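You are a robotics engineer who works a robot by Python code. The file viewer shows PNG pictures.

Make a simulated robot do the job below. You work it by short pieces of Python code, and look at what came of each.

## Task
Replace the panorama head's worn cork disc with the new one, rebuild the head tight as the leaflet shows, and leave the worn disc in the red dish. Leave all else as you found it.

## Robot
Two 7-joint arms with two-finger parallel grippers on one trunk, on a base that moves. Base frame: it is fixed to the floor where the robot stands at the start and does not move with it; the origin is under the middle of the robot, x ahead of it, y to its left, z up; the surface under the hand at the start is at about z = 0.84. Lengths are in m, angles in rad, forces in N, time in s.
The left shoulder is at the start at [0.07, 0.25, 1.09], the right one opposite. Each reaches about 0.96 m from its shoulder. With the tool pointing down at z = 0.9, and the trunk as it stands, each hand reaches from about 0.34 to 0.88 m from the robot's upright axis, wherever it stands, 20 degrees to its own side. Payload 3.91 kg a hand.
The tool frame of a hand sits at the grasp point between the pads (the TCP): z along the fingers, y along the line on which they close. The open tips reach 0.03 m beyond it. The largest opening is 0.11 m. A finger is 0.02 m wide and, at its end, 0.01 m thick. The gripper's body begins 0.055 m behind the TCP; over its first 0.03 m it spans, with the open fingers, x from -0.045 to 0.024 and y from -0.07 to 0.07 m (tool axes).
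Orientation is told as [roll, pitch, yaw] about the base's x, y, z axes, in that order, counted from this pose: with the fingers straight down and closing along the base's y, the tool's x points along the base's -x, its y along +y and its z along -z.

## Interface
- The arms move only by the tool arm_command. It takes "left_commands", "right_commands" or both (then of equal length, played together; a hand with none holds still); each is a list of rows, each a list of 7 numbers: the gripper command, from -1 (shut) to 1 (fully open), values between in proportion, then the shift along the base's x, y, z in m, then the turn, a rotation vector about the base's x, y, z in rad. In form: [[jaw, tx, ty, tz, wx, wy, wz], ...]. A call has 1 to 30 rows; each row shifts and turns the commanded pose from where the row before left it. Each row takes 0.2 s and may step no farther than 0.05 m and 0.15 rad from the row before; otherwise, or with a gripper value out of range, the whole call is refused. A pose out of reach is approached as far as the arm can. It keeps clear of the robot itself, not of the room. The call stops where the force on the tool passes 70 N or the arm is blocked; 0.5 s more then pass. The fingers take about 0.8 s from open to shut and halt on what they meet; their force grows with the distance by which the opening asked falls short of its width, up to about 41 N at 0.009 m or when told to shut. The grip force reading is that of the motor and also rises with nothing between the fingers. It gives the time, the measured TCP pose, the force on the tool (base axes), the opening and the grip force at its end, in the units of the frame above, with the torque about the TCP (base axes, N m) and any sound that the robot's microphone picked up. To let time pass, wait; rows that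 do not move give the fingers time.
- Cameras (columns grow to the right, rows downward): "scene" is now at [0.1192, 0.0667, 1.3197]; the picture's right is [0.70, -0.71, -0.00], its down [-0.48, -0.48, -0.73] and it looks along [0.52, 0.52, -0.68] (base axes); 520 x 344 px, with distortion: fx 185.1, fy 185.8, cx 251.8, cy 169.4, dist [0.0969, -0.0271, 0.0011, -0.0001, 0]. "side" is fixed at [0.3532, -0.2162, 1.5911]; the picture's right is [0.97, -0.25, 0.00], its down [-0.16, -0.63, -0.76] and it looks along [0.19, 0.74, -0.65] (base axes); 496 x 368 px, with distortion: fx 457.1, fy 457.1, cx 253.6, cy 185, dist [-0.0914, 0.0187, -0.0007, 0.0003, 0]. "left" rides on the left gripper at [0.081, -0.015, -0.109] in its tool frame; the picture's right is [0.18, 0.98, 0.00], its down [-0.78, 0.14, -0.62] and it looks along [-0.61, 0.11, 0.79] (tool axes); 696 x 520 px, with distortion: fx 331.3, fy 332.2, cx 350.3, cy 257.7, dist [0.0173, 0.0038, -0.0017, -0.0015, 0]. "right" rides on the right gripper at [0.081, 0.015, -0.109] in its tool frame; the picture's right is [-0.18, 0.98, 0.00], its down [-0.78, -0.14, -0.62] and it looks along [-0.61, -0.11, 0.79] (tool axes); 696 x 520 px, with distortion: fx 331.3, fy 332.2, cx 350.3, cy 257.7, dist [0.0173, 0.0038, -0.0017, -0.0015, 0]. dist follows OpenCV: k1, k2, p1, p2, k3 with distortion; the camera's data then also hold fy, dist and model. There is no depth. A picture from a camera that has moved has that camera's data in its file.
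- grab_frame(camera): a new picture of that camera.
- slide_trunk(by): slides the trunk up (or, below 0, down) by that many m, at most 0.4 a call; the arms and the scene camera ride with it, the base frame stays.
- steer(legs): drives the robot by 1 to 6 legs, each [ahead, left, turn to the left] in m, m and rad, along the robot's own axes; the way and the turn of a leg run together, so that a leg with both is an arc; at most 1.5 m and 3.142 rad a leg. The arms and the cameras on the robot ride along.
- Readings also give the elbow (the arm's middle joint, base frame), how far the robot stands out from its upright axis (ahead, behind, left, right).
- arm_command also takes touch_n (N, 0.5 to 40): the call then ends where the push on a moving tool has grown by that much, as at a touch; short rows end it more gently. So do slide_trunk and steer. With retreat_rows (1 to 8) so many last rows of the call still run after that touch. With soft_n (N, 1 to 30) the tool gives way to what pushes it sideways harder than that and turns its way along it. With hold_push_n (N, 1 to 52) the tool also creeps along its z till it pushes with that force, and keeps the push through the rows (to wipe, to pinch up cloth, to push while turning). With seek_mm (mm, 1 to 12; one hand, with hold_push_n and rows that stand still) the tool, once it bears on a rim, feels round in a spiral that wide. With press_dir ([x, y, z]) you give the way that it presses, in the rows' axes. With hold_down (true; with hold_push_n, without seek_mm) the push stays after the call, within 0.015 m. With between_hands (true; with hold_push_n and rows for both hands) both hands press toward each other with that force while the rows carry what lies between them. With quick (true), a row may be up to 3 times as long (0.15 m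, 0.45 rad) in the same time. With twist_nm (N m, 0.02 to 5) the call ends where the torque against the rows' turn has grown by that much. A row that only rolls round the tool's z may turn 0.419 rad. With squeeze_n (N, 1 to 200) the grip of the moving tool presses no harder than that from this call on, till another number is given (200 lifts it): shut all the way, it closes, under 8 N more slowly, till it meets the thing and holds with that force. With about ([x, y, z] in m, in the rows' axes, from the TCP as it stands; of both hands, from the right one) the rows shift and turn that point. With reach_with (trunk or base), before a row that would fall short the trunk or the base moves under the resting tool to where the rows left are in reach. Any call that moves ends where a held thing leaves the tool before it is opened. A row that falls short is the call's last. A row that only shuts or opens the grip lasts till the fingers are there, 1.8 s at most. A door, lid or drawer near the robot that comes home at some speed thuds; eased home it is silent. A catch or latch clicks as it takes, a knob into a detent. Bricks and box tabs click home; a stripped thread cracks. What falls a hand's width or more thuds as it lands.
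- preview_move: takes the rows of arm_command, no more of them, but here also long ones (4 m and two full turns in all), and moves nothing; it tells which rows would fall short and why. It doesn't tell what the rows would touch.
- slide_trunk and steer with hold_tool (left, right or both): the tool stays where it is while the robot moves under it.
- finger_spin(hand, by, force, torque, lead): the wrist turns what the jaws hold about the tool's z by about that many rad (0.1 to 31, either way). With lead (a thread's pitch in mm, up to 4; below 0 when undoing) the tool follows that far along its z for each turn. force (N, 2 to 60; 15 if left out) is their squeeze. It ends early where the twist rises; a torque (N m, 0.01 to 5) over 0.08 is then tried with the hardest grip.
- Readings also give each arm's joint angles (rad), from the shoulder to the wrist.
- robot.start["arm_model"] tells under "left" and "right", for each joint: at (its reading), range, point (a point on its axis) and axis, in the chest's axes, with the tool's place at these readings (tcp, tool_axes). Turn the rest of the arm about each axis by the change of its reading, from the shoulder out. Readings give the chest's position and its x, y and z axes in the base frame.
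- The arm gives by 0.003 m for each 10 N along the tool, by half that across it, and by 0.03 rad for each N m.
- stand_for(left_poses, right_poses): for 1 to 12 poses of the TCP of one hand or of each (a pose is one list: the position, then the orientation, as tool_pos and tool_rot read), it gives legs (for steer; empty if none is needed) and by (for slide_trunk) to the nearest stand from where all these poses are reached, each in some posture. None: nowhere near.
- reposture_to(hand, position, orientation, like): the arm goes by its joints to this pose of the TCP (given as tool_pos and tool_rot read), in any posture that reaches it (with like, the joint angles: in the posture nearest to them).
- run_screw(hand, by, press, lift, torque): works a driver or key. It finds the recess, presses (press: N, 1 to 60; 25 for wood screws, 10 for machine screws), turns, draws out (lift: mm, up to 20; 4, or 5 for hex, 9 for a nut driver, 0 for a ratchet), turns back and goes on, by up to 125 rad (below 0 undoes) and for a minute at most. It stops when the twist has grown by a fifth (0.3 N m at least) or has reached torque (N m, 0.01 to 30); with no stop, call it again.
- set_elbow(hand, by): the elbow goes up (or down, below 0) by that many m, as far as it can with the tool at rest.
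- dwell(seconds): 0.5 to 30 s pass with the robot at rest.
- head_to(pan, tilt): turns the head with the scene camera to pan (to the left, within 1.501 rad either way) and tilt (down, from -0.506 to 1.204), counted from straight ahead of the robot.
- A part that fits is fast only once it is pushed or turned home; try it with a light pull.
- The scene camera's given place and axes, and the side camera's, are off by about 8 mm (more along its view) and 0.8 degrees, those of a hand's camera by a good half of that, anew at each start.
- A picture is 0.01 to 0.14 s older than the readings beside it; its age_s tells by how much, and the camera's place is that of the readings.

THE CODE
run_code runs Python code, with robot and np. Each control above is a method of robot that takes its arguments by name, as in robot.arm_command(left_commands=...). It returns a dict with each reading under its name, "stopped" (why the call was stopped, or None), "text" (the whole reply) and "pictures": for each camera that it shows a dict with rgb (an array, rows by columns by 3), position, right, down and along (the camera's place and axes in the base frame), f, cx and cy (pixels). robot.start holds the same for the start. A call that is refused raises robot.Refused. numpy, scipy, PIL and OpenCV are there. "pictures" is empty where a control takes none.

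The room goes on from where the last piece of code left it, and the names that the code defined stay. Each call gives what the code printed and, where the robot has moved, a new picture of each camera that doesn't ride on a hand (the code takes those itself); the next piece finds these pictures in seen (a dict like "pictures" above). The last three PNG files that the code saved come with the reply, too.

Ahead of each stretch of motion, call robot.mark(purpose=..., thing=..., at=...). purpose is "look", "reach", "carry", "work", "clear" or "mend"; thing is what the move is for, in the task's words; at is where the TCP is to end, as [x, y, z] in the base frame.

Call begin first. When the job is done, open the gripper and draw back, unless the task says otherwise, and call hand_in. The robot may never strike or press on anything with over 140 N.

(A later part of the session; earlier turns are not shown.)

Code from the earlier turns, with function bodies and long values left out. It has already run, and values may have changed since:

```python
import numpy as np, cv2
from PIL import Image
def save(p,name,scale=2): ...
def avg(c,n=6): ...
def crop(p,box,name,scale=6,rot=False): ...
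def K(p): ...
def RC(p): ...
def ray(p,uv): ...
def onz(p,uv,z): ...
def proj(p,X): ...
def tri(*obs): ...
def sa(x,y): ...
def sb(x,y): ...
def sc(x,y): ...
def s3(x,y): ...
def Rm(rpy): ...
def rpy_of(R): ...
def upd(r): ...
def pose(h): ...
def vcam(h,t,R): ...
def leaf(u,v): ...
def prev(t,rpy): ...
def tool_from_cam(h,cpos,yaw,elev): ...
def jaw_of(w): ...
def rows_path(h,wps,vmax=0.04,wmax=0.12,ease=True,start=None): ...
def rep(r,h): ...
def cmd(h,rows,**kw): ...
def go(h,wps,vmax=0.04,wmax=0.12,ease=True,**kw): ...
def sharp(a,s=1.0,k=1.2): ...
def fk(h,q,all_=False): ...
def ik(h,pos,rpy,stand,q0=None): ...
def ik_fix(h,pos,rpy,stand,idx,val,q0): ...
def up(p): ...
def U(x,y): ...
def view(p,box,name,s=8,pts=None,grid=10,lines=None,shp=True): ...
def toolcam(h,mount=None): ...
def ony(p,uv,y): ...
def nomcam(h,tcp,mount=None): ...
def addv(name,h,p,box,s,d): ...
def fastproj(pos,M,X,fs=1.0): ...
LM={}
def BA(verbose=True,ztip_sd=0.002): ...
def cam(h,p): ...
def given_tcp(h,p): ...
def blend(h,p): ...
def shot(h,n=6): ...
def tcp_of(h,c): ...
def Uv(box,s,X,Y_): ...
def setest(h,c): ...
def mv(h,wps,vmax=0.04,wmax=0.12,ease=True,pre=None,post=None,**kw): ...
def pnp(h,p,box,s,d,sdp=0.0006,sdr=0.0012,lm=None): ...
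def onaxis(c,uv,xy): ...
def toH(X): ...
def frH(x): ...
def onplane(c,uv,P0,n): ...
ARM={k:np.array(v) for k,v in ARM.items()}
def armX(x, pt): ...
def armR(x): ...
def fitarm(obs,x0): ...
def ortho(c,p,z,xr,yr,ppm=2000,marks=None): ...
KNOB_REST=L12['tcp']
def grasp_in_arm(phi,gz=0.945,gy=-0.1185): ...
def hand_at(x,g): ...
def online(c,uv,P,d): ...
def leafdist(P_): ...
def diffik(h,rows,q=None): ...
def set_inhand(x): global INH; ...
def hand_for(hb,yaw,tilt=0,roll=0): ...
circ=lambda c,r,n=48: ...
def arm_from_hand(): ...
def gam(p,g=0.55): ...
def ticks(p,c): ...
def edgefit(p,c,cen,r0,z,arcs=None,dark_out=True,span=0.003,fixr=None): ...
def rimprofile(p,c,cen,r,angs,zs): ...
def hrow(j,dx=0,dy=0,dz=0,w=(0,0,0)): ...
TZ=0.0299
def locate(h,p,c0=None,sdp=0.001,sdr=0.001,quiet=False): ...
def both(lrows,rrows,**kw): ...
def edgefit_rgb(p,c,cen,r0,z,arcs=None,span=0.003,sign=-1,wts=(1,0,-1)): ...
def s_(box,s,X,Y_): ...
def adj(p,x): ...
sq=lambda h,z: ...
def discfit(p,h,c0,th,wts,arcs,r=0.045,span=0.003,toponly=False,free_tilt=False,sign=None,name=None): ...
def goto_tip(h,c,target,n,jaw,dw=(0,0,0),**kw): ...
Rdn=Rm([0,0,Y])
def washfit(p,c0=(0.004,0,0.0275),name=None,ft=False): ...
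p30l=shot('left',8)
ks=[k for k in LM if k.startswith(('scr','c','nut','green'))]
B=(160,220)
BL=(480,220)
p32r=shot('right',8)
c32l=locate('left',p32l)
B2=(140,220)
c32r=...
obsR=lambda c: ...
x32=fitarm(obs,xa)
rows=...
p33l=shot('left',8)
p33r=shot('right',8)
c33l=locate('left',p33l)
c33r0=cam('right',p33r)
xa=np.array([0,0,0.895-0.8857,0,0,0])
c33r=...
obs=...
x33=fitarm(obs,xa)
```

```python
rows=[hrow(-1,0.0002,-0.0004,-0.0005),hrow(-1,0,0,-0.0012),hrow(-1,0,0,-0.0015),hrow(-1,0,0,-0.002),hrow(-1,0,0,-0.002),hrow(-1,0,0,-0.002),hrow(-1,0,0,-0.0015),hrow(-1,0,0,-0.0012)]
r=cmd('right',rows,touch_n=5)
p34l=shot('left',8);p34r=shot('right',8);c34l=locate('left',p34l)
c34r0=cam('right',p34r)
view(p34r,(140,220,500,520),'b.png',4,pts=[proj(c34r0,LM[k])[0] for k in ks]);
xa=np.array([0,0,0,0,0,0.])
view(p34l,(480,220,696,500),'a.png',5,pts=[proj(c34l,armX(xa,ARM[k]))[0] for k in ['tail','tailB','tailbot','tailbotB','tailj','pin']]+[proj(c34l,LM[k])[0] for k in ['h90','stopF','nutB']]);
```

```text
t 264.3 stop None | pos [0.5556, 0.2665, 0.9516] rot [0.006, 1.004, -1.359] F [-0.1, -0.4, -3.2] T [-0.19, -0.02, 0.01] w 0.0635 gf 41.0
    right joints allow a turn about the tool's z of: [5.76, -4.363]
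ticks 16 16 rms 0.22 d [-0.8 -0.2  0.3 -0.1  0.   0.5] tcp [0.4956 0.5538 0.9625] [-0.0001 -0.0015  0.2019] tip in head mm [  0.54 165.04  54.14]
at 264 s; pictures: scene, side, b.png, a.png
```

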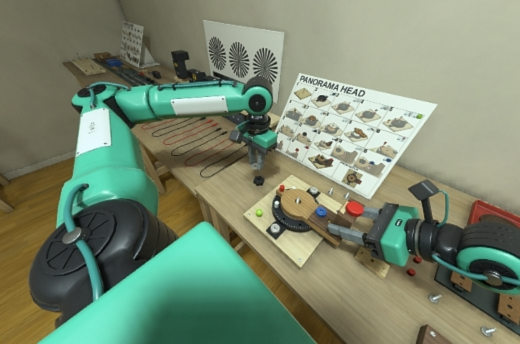

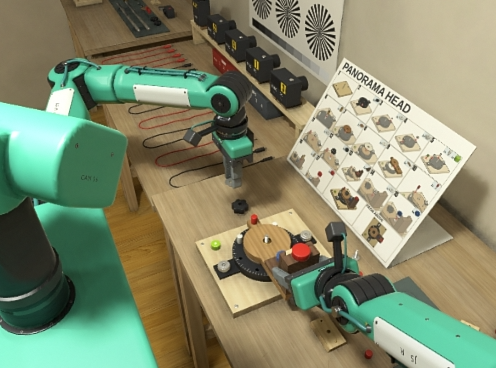

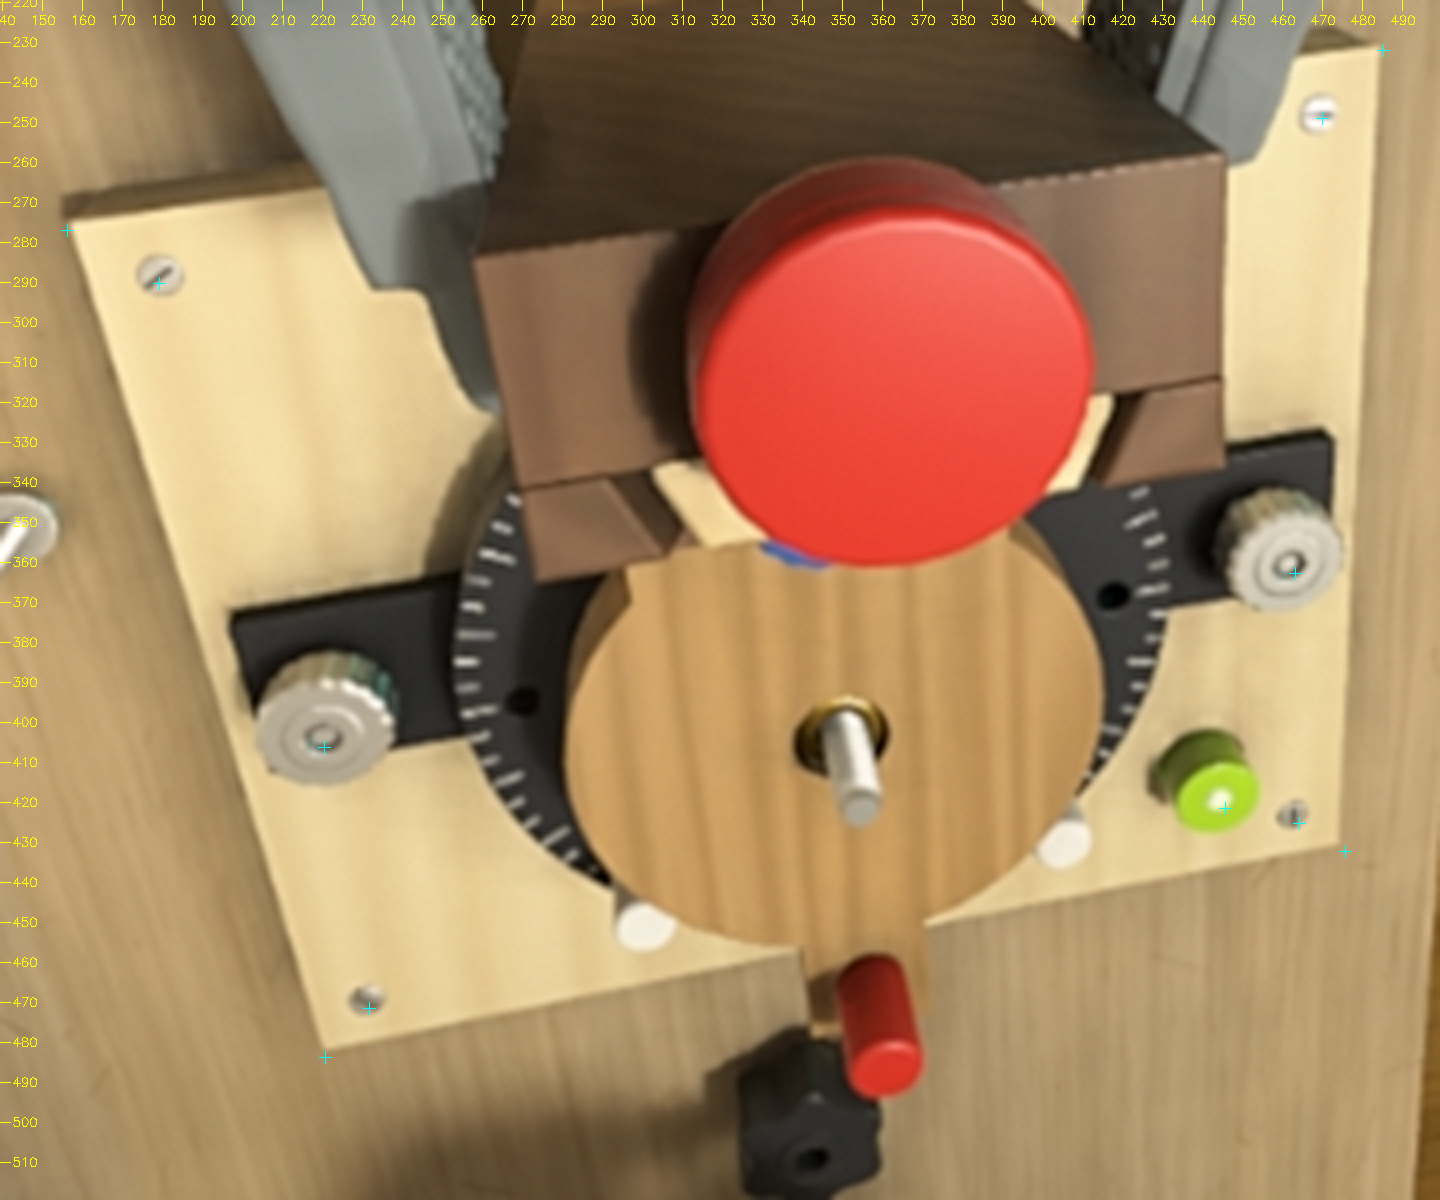

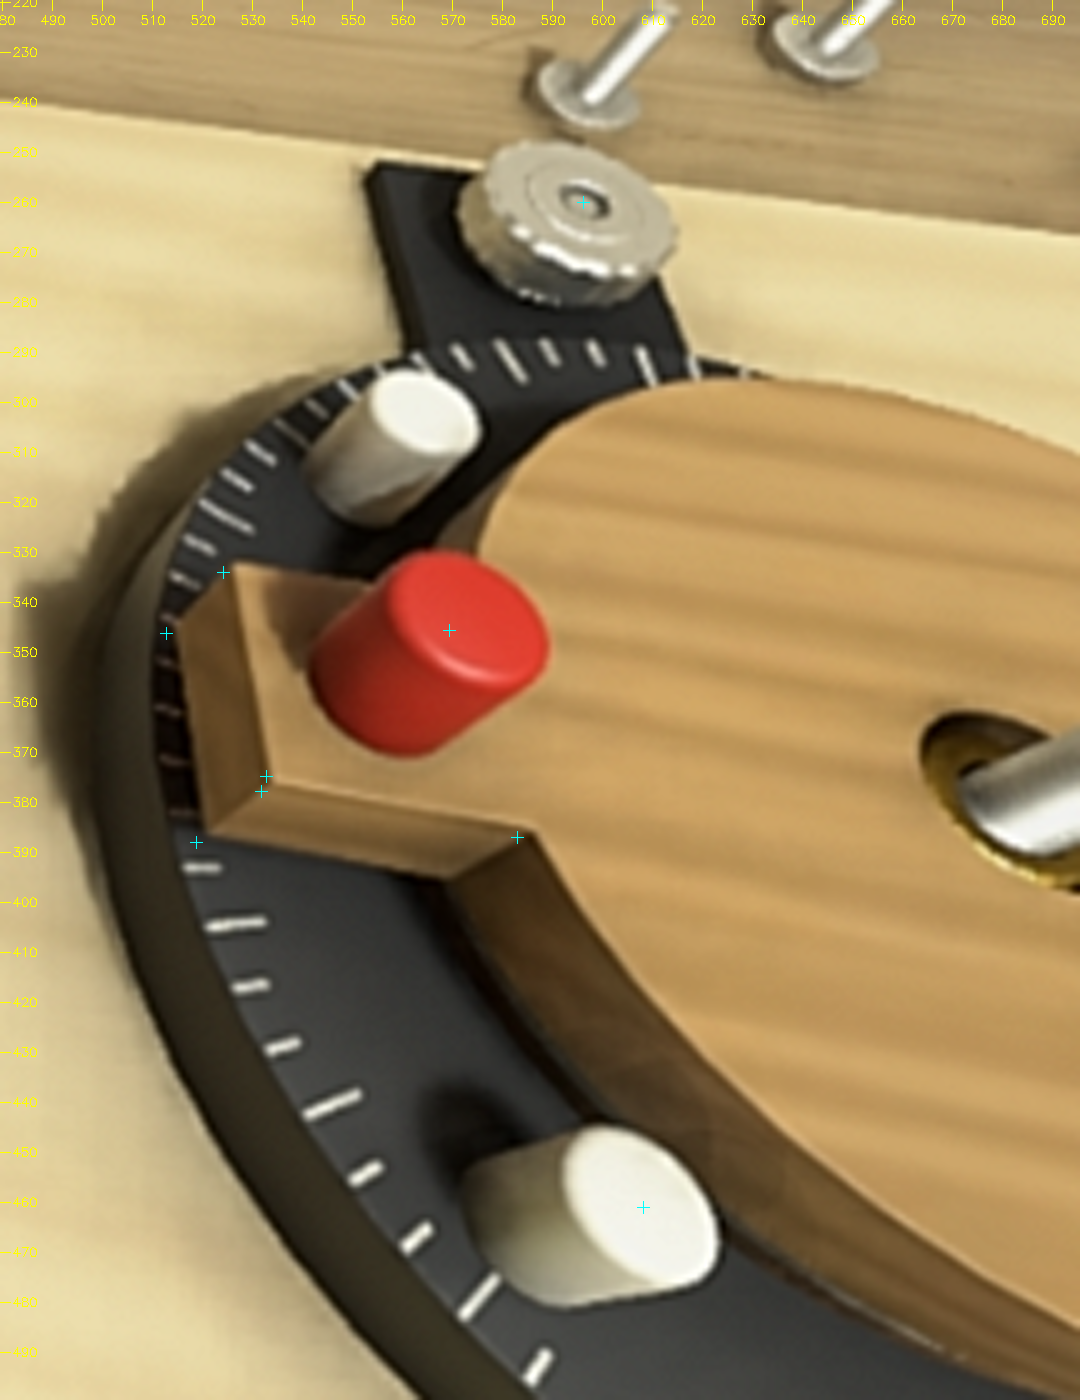

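```python
c34r=pnp('right',p34r,B2,4,{'scrBR':(160,274),'cBR':(71,221),'nutB':(324,737),'scrBL':(367,999),'cBL':(325,1049),'green':(1220,799),'scrFL':(1292,815),'cFL':(1339,843),'nutF':(1290,565),'h0':(522,700),'h180':(1113,596),'studtip':(861,809),'scrFR':(1318,113),'cFR':(1380,45)},sdp=0.001,sdr=0.003)
obs=obsR(c34r)+[(c34l,k,Uv(BL,5,*v),1) for k,v in {'tail':(274,780),'tailB':(234,562),'tailbot':(207,833),'tailj':(533,828)}.items()]
x34=fitarm(obs,xa)
setest('right',c34r);set_inhand(x34);print(INH)
```

```text
pnp d [0.3 0.8 1.7 0.1 2.6 2.7] res [-0.2 -0.1  0.4  0.1  0.   0.1 -0.3  0.2  0.4  0.3  0.  -0.2 -0.3  0.1 -0.1 -0.   0.1 -0.  -0.3 -0.4 -0.1 -0.1  0.1 -0.  -0.1  0.   0.3  0.1] tcp [0.5553 0.267  0.9537] [ 0.0006  1.0047 -1.3603]
arm [ 0.0005 -0.0005  0.0012 -0.0009  0.003   0.0022]
{'topOutB': [1.5, -0.7], 'topOutF': [-1.6, 0.2], 'topInB': [0.7, 1.0], 'topInF': [-0.8, 0.7], 'juncB': [0.1, -0.4], 'hole': [0.1, 0.1], 'tailB': [0.2, -0.1], 'tail': [0.5, -0.2], 'tailbot': [0.3, -0.0], 'tailj': [0.7, 0.1]}
(array([ 0.0003, -0.1273,  0.0672]), array([[-0.0059,  1.    , -0.0047],
       [ 0.5389,  0.0071,  0.8424],
       [ 0.8424,  0.0025, -0.5389]]))
at 264 s; pictures: none, as the robot has not moved
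```

```python
rows=[hrow(-1,-0.0001,0.0002,-0.0006),hrow(-1,0,0,-0.0005),hrow(-1,0,0,-0.0004),hrow(-1,0,0,-0.0003)]
r=cmd('right',rows,touch_n=4)
p35l=shot('left',8);p35r=shot('right',8);c35l=locate('left',p35l)
view(p35l,(480,220,696,500),'a.png',5,pts=[proj(c35l,armX(xa,ARM[k]))[0] for k in ['tail','tailB','tailbot','tailbotB','tailj','pin']]+[proj(c35l,LM[k])[0] for k in ['h90','stopF','nutB']]);
```

```text
t 265.4 stop None | pos [0.5559, 0.2664, 0.9504] rot [0.005, 1.005, -1.358] F [0.6, 0.2, -3.5] T [-0.18, -0.04, 0.03] w 0.0635 gf 41.1
    right joints allow a turn about the tool's z of: [5.76, -4.363]
ticks 16 16 rms 0.25 d [-0.8 -0.2  0.4 -0.1  0.1  0.7] tcp [0.4957 0.5537 0.9626] [-0.0001 -0.0015  0.202 ] tip in head mm [  0.58 164.9   54.24]
at 265 s; pictures: scene, side, a.png
```

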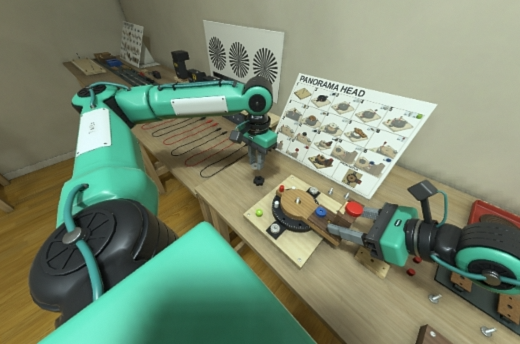

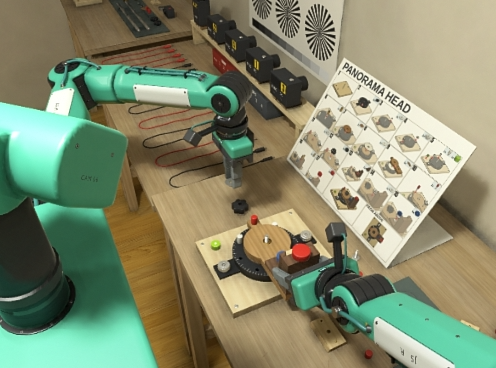

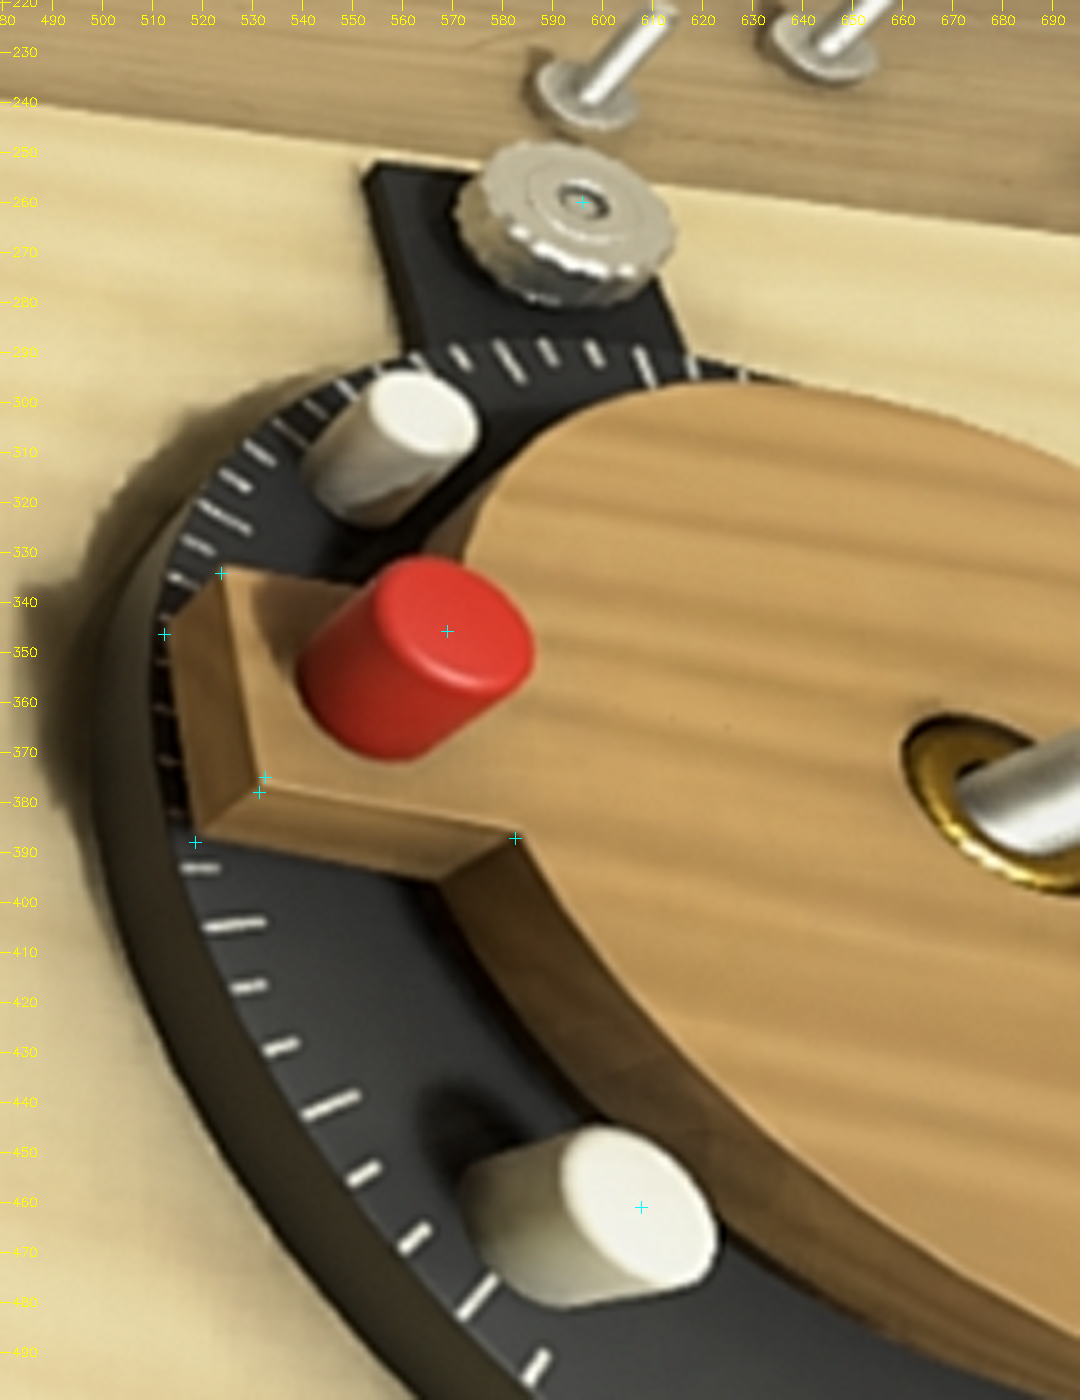

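```python
rows=[hrow(-1,0,0,-0.0004),hrow(-1,0,0,-0.0003),hrow(-1,0,0,-0.0003),hrow(-1,0,0,-0.0003),hrow(-1,0,0,-0.0003)]
r=cmd('right',rows,touch_n=3)
p35l=shot('left',8);p35r=shot('right',8);c35l=locate('left',p35l)
view(p35l,(480,220,696,500),'a.png',5,pts=[proj(c35l,armX(xa,ARM[k]))[0] for k in ['tail','tailB','tailbot','tailbotB','tailj','pin']]+[proj(c35l,LM[k])[0] for k in ['h90','stopF','nutB']]);
c35r0=cam('right',p35r)
view(p35r,(140,220,500,520),'b.png',4,pts=[proj(c35r0,LM[k])[0] for k in ks]);
```

```text
t 267.0 stop stopped in row 5 (right hand): the force on the tool changed by as much as was asked; the commanded pose now lies on the row's line, as far along as the tool got | pos [0.5561, 0.2667, 0.95] rot [0.008, 1.006, -1.359] F [0.1, 0.9, -1.3] T [0.05, -0.05, -0.01] w 0.0635 gf 40.9
    right joints allow a turn about the tool's z of: [5.76, -4.363] / stopped in row 5 (right hand): the force on the tool changed by as much as was asked; the commanded pose now lies on the row's line, as far along as the tool got
ticks 15 15 rms 0.25 d [-0.8 -0.2  0.2 -0.1 -0.1  0.4] tcp [0.4956 0.5537 0.9624] [-0.0001 -0.0016  0.2018] tip in head mm [  0.51 164.97  54.05]
at 267 s; pictures: scene, side, a.png, b.png
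```

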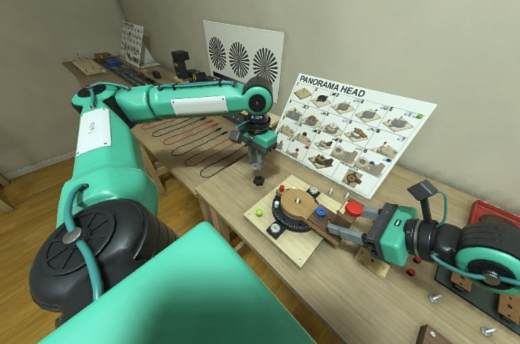

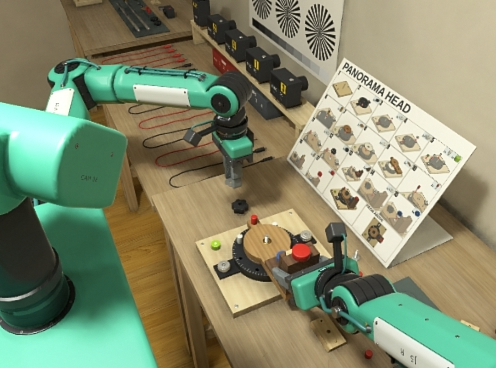

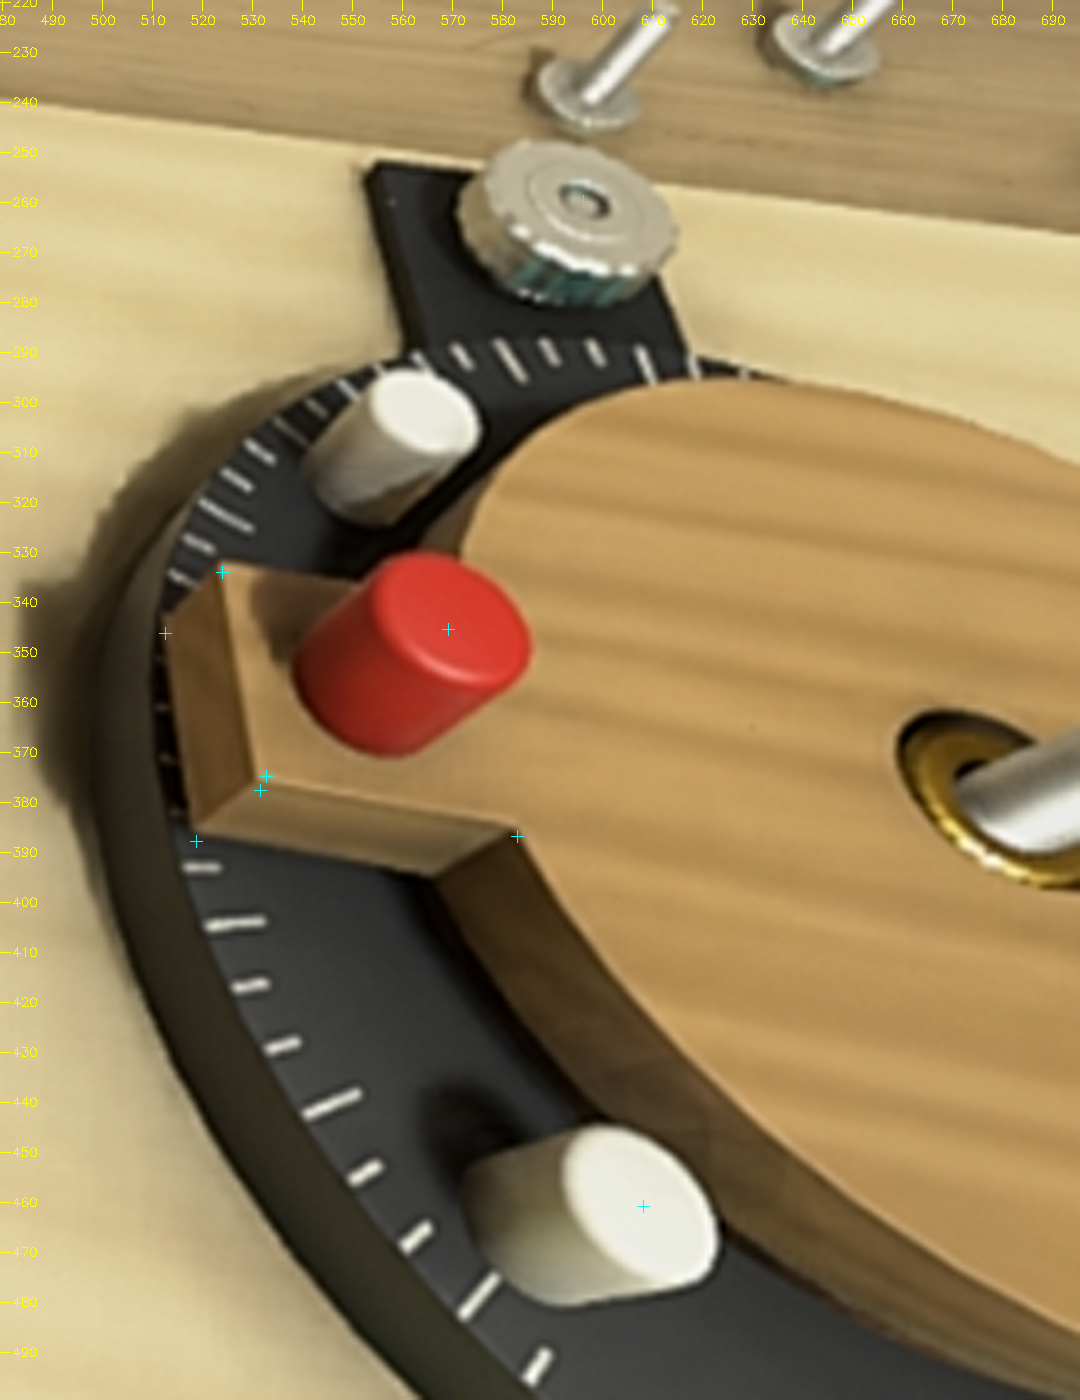

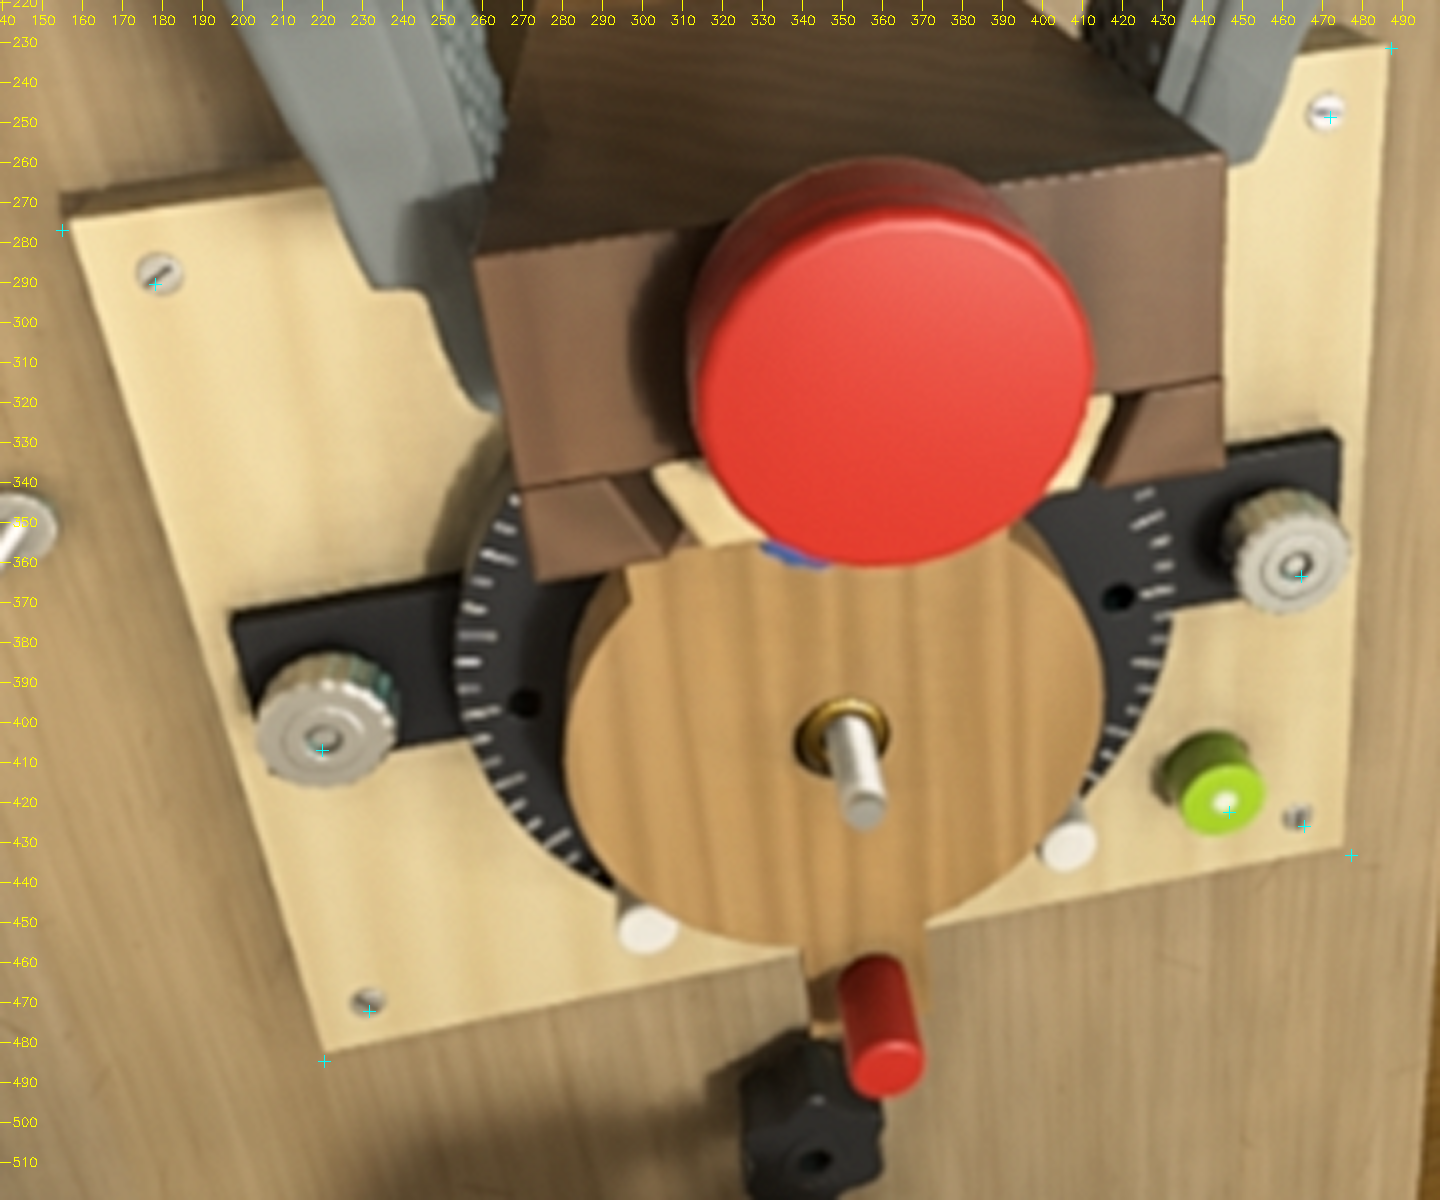

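```python
setest('left',c35l)
WO=np.array([0.00415,-0.0001])
robot.mark(purpose='carry',thing='washer onto the stud',at=list(map(float,frH([*WO,0.9013+TZ]))))
r=mv('left',[(frH([WO[0],0.02,0.9615]),Rdn,-1),(frH([*WO,0.918+TZ+0.005]),Rdn,-1)],vmax=0.026)
p36l=shot('left',8);c36l=locate('left',p36l)
xw=washfit(p30l)
t,r_=tcp_of('left',c36l);print('washer centre',toH(t+Rm(r_)@np.array([0.00415,0.0001,0.0298]))*1000)
view(p36l,(280,240,410,370),'a.png',7,lines=[proj(c36l,frH(circ([0,0,0.918],0.003))),proj(c36l,frH(circ([0,0,0.917],0.004)))]);
Image.fromarray(up(p36l)).save('b.png')
p36r=shot('right',8);view(p36r,(300,370,420,490),'c.png',7);
```

```text
t 269.7 stop None | pos [0.5333, 0.3906, 0.9537] rot [0.003, -0.002, 0.201] F [0.4, -0.6, -0.6] T [0.02, -0.02, 0.02] w 0.0255 gf 10.9
    left joints allow a turn about the tool's z of: [4.189, -1.745]
ticks 26 26 rms 0.21 d [-0.6  0.1  0.3 -0.2 -0.1  1.8] tcp [0.5334 0.3912 0.9544] [ 0.0009 -0.0012  0.2035] tip in head mm [ 4.6  -1.78 46.05]
washer in tool mm [ 4.33  0.08 27.45 -0.    0.  ] 0.02
washer centre [  0.4466  -1.7274 924.595 ]
at 270 s; pictures: scene, side, a.png, b.png, c.png
```

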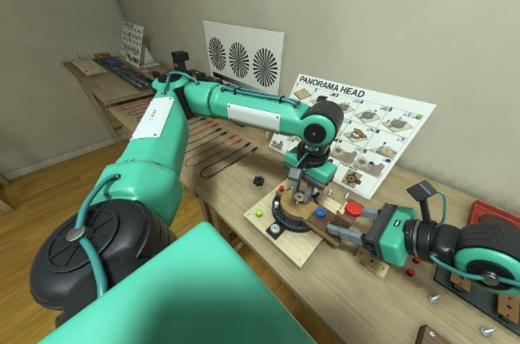

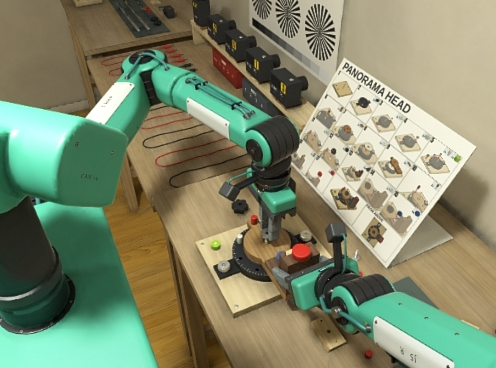

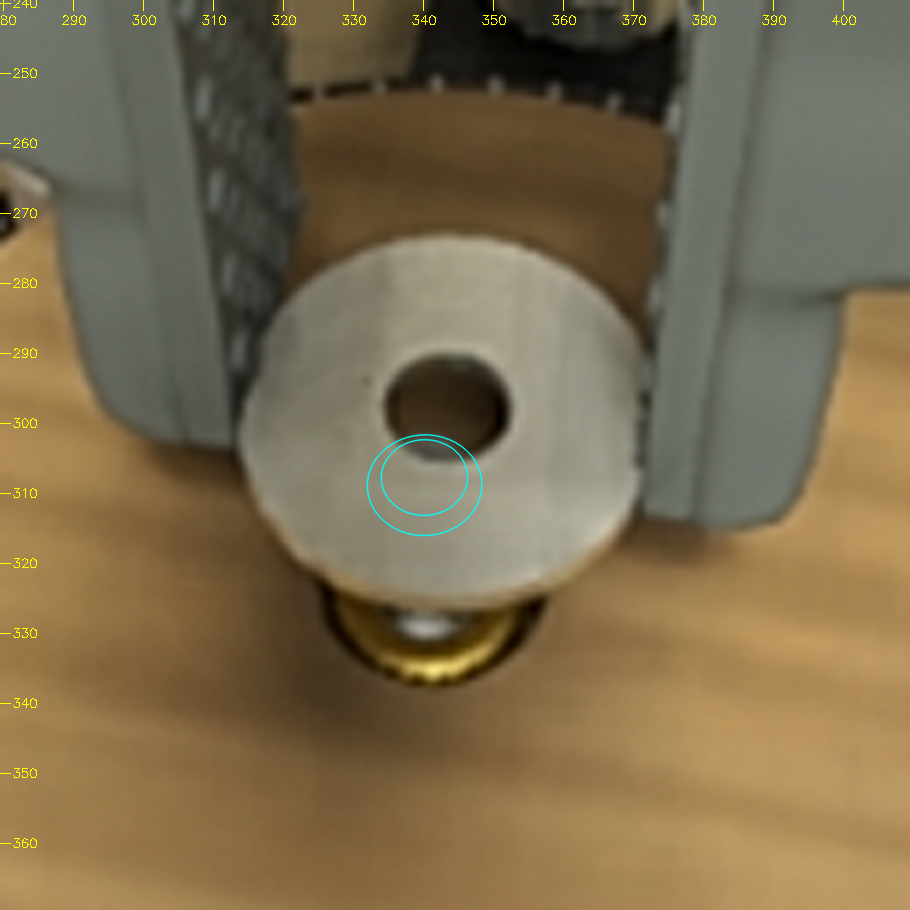

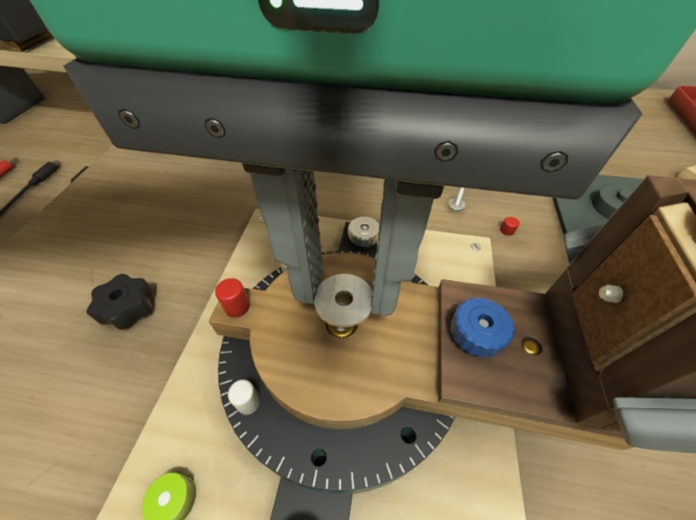

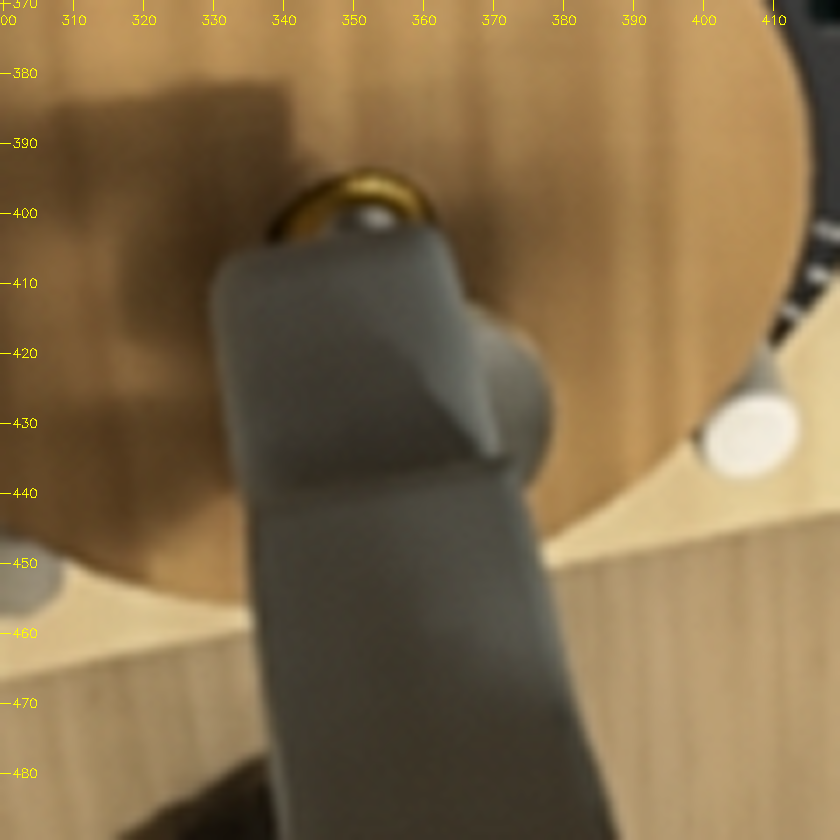

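```python
def wcheck(name='a.png'):
    p=shot('left',8);c=locate('left',p);t,r_=tcp_of('left',c);w=toH(t+Rm(r_)@np.array([0.00415,0.0001,0.0298]))*1000;print('washer centre',w.round(2))
    view(p,(290,250,400,350),name,8,lines=[proj(c,frH(circ([0,0,0.918],0.003)))]);return p,c,w
cmd('left',[hrow(-1,-0.0001,0.0005,-0.002),hrow(-1,-0.0001,0.0005,-0.002)],touch_n=2)
p37l,c37l,w=wcheck()
```

```text
t 270.5 stop None | pos [0.5321, 0.3928, 0.9497] rot [0.003, -0.003, 0.201] F [-0.3, 0.2, -0.3] T [0.04, 0.0, -0.02] w 0.0255 gf 11.4
    left joints allow a turn about the tool's z of: [4.189, -1.745]
ticks 25 25 rms 0.2 d [-0.4 -0.   0.3 -0.4  0.   1.6] tcp [0.5325 0.3929 0.9499] [ 0.0011 -0.0012  0.2037] tip in head mm [ 4.01  0.04 41.53]
washer centre [ -0.09   0.13 920.1 ]
at 271 s; pictures: scene, side, a.png
```

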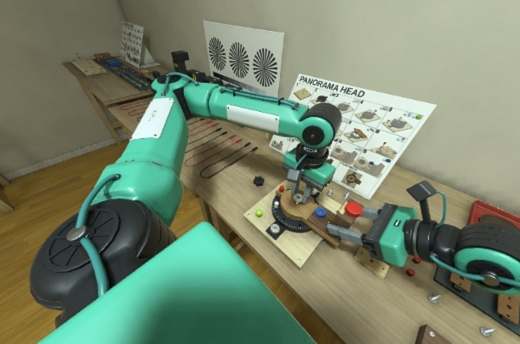

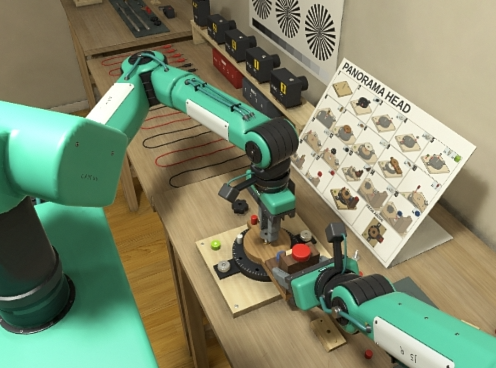

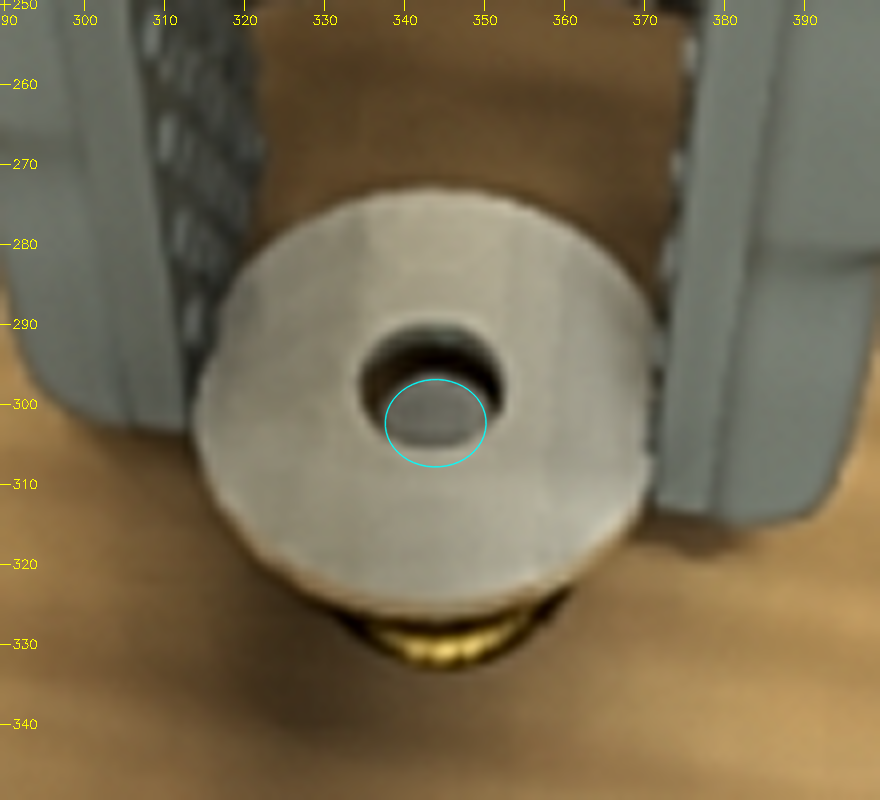

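```python
cmd('left',[hrow(-1,0,0,-0.0012),hrow(-1,0,0,-0.0014),hrow(-1,0,0,-0.0016),hrow(-1,0,0,-0.002),hrow(-1,0,0,-0.002)],touch_n=2)
p38l,c38l,w=wcheck()
```

```text
t 271.8 stop None | pos [0.5329, 0.3943, 0.9415] rot [0.003, -0.002, 0.201] F [-0.7, -0.3, -1.0] T [-0.01, 0.03, -0.01] w 0.0255 gf 11.3
    left joints allow a turn about the tool's z of: [4.189, -1.745]
ticks 25 25 rms 0.19 d [-0.8  0.2 -0.4 -0.4 -0.   1.9] tcp [0.5327 0.3934 0.9415] [ 0.0008 -0.      0.2039] tip in head mm [ 4.35  0.5  33.08]
washer centre [  0.17   0.56 911.7 ]
at 272 s; pictures: scene, side, a.png
```

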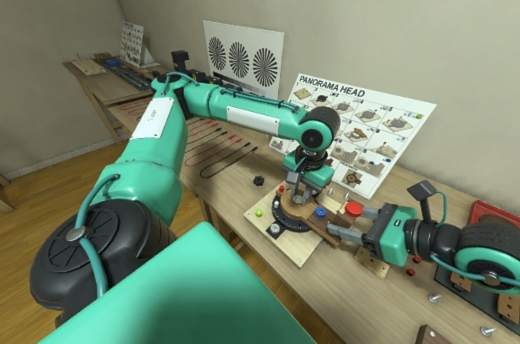

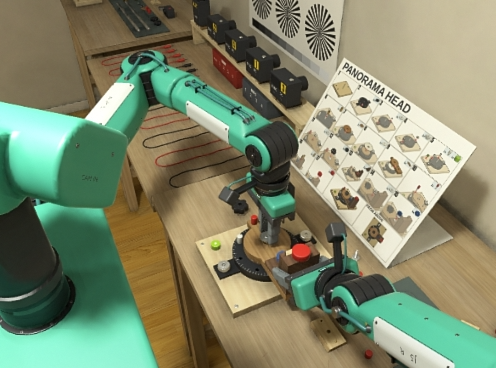

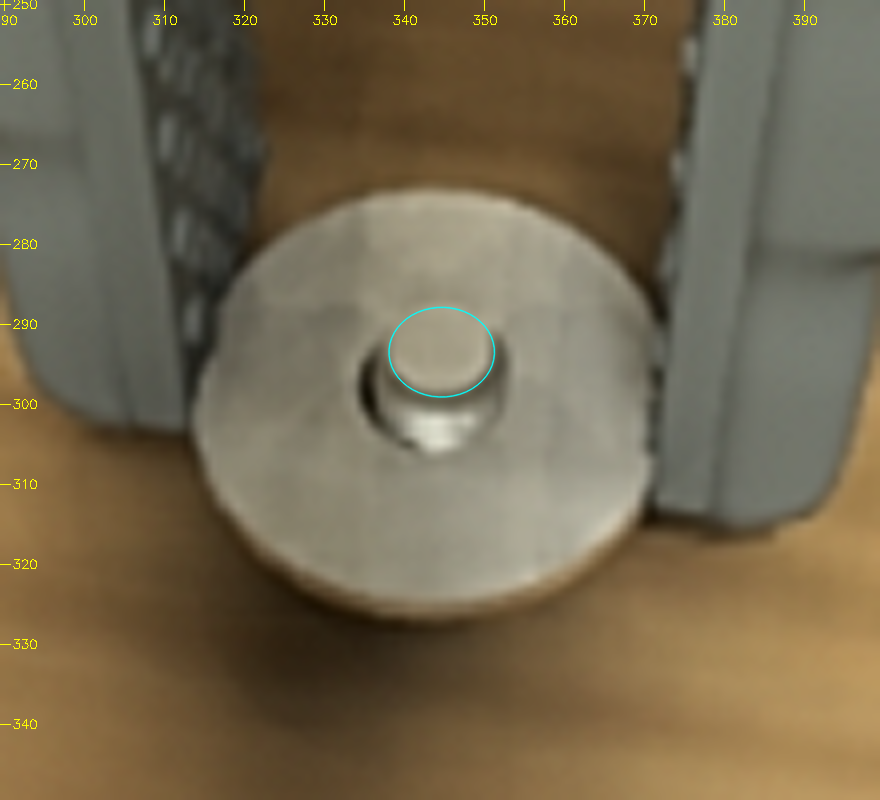

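```python
cmd('left',[hrow(-1,0,-0.0001,-0.002),hrow(-1,0,-0.0001,-0.003),hrow(-1,0,0,-0.0025),hrow(-1,0,0,-0.0015),hrow(-1,0,0,-0.001),hrow(-1,0,0,-0.0006)],touch_n=2.5)
p39l,c39l,w=wcheck()
```

```text
t 273.2 stop None | pos [0.5318, 0.3919, 0.9309] rot [0.003, -0.002, 0.201] F [0.7, 0.5, 0.6] T [0.0, -0.01, 0.01] w 0.0255 gf 11.0
    left joints allow a turn about the tool's z of: [4.189, -1.745]
ticks 24 25 rms 0.25 d [-0.2  0.1  0.5 -0.3 -0.   1.6] tcp [0.5325 0.3928 0.9318] [ 0.0008 -0.0007  0.2039] tip in head mm [ 4.02 -0.04 23.4 ]
washer centre [ -0.13   0.02 902.  ]
at 273 s; pictures: scene, side, a.png
```

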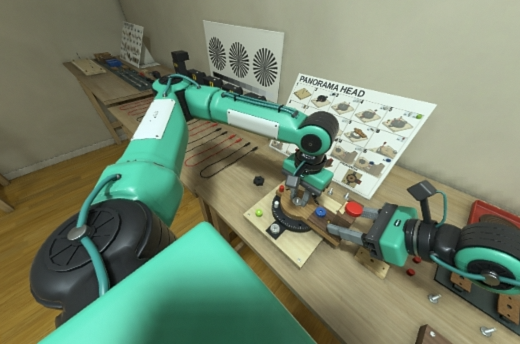

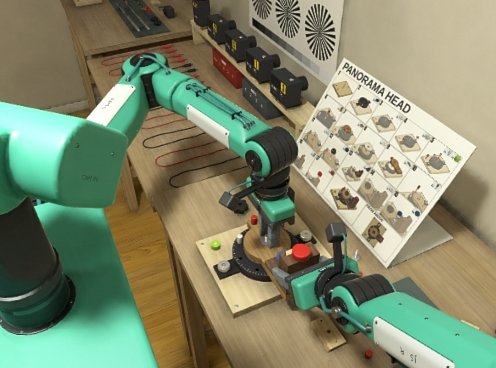

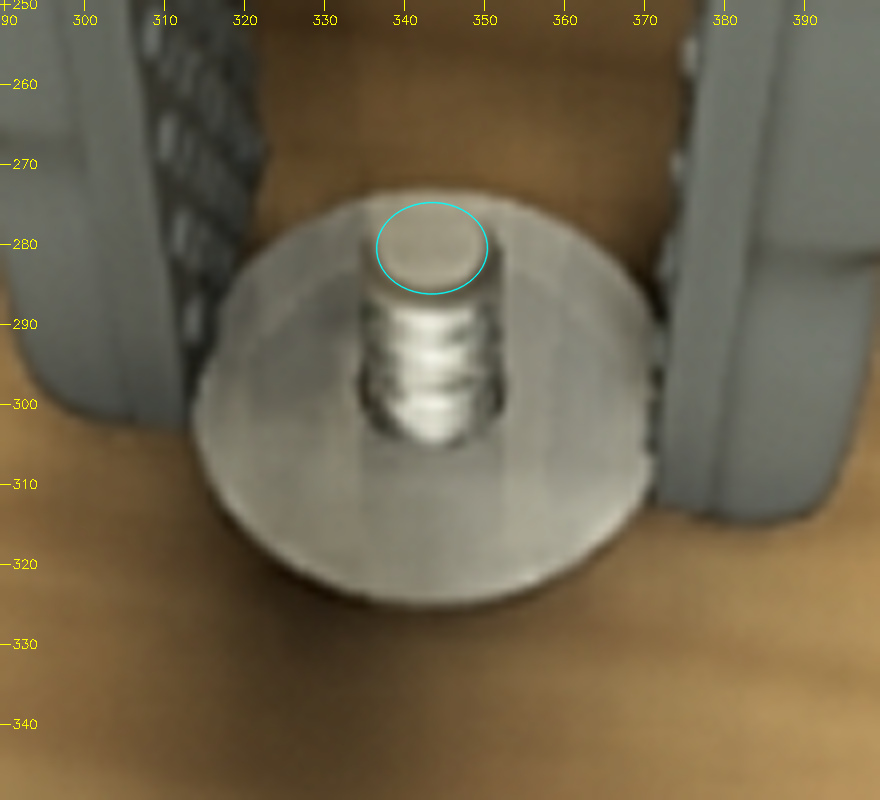

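```python
robot.mark(purpose='clear',thing='washer',at=list(map(float,frH([0.004,0,0.958]))))
cmd('left',[[jaw_of(0.036),0,0,0,0,0,0]])
setest('left',c39l)
kH=toH(KNOB_REST[0]);print(kH)
robot.mark(purpose='reach',thing='star knob',at=list(map(float,KNOB_REST[0])))
j52=jaw_of(0.052)
r=mv('left',[(frH([0.004,0,0.954]),Rdn,jaw_of(0.042)),(frH([0.006,0.02,0.964]),Rdn,j52),(frH([0.014,0.11,0.960]),Rdn,j52),(frH([kH[0],kH[1]-0.008,0.925]),Rdn,j52),(frH([kH[0],kH[1],0.90]),Rdn,j52)],vmax=0.024)
p40l=shot('left',8);c40l=locate('left',p40l)
view(p40l,(270,230,430,390),'a.png',6,lines=[proj(c40l,frH(circ([kH[0],kH[1],0.859],0.0195))),proj(c40l,frH(circ([kH[0],kH[1],0.859],0.004)))]);
Image.fromarray(up(p40l)).save('b.png')
p40r=shot('right',8);view(p40r,(280,350,430,510),'c.png',6);
```

```text
t 273.8 stop None | pos [0.5327, 0.3915, 0.9317] rot [0.001, -0.002, 0.201] F [-0.2, -0.2, 0.1] T [-0.03, 0.0, -0.02] w 0.0364 gf 0.0
    left joints allow a turn about the tool's z of: [4.189, -1.745]
[0.0198 0.1642 0.8702]
t 276.7 stop None | pos [0.5146, 0.5556, 0.8979] rot [0.001, -0.002, 0.201] F [0.8, 0.1, 0.2] T [0.0, 0.01, -0.01] w 0.0524 gf 0.1
    left joints allow a turn about the tool's z of: [3.84, -2.094]
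ticks 10 10 rms 0.27 d [-0.3  0.   1.4 -0.3 -0.1  0.1] tcp [0.5142 0.556  0.8993] [ 0.0002 -0.0007  0.2024] tip in head mm [ 19.09 163.39  -9.07]
at 277 s; pictures: scene, side, a.png, b.png, c.png
```

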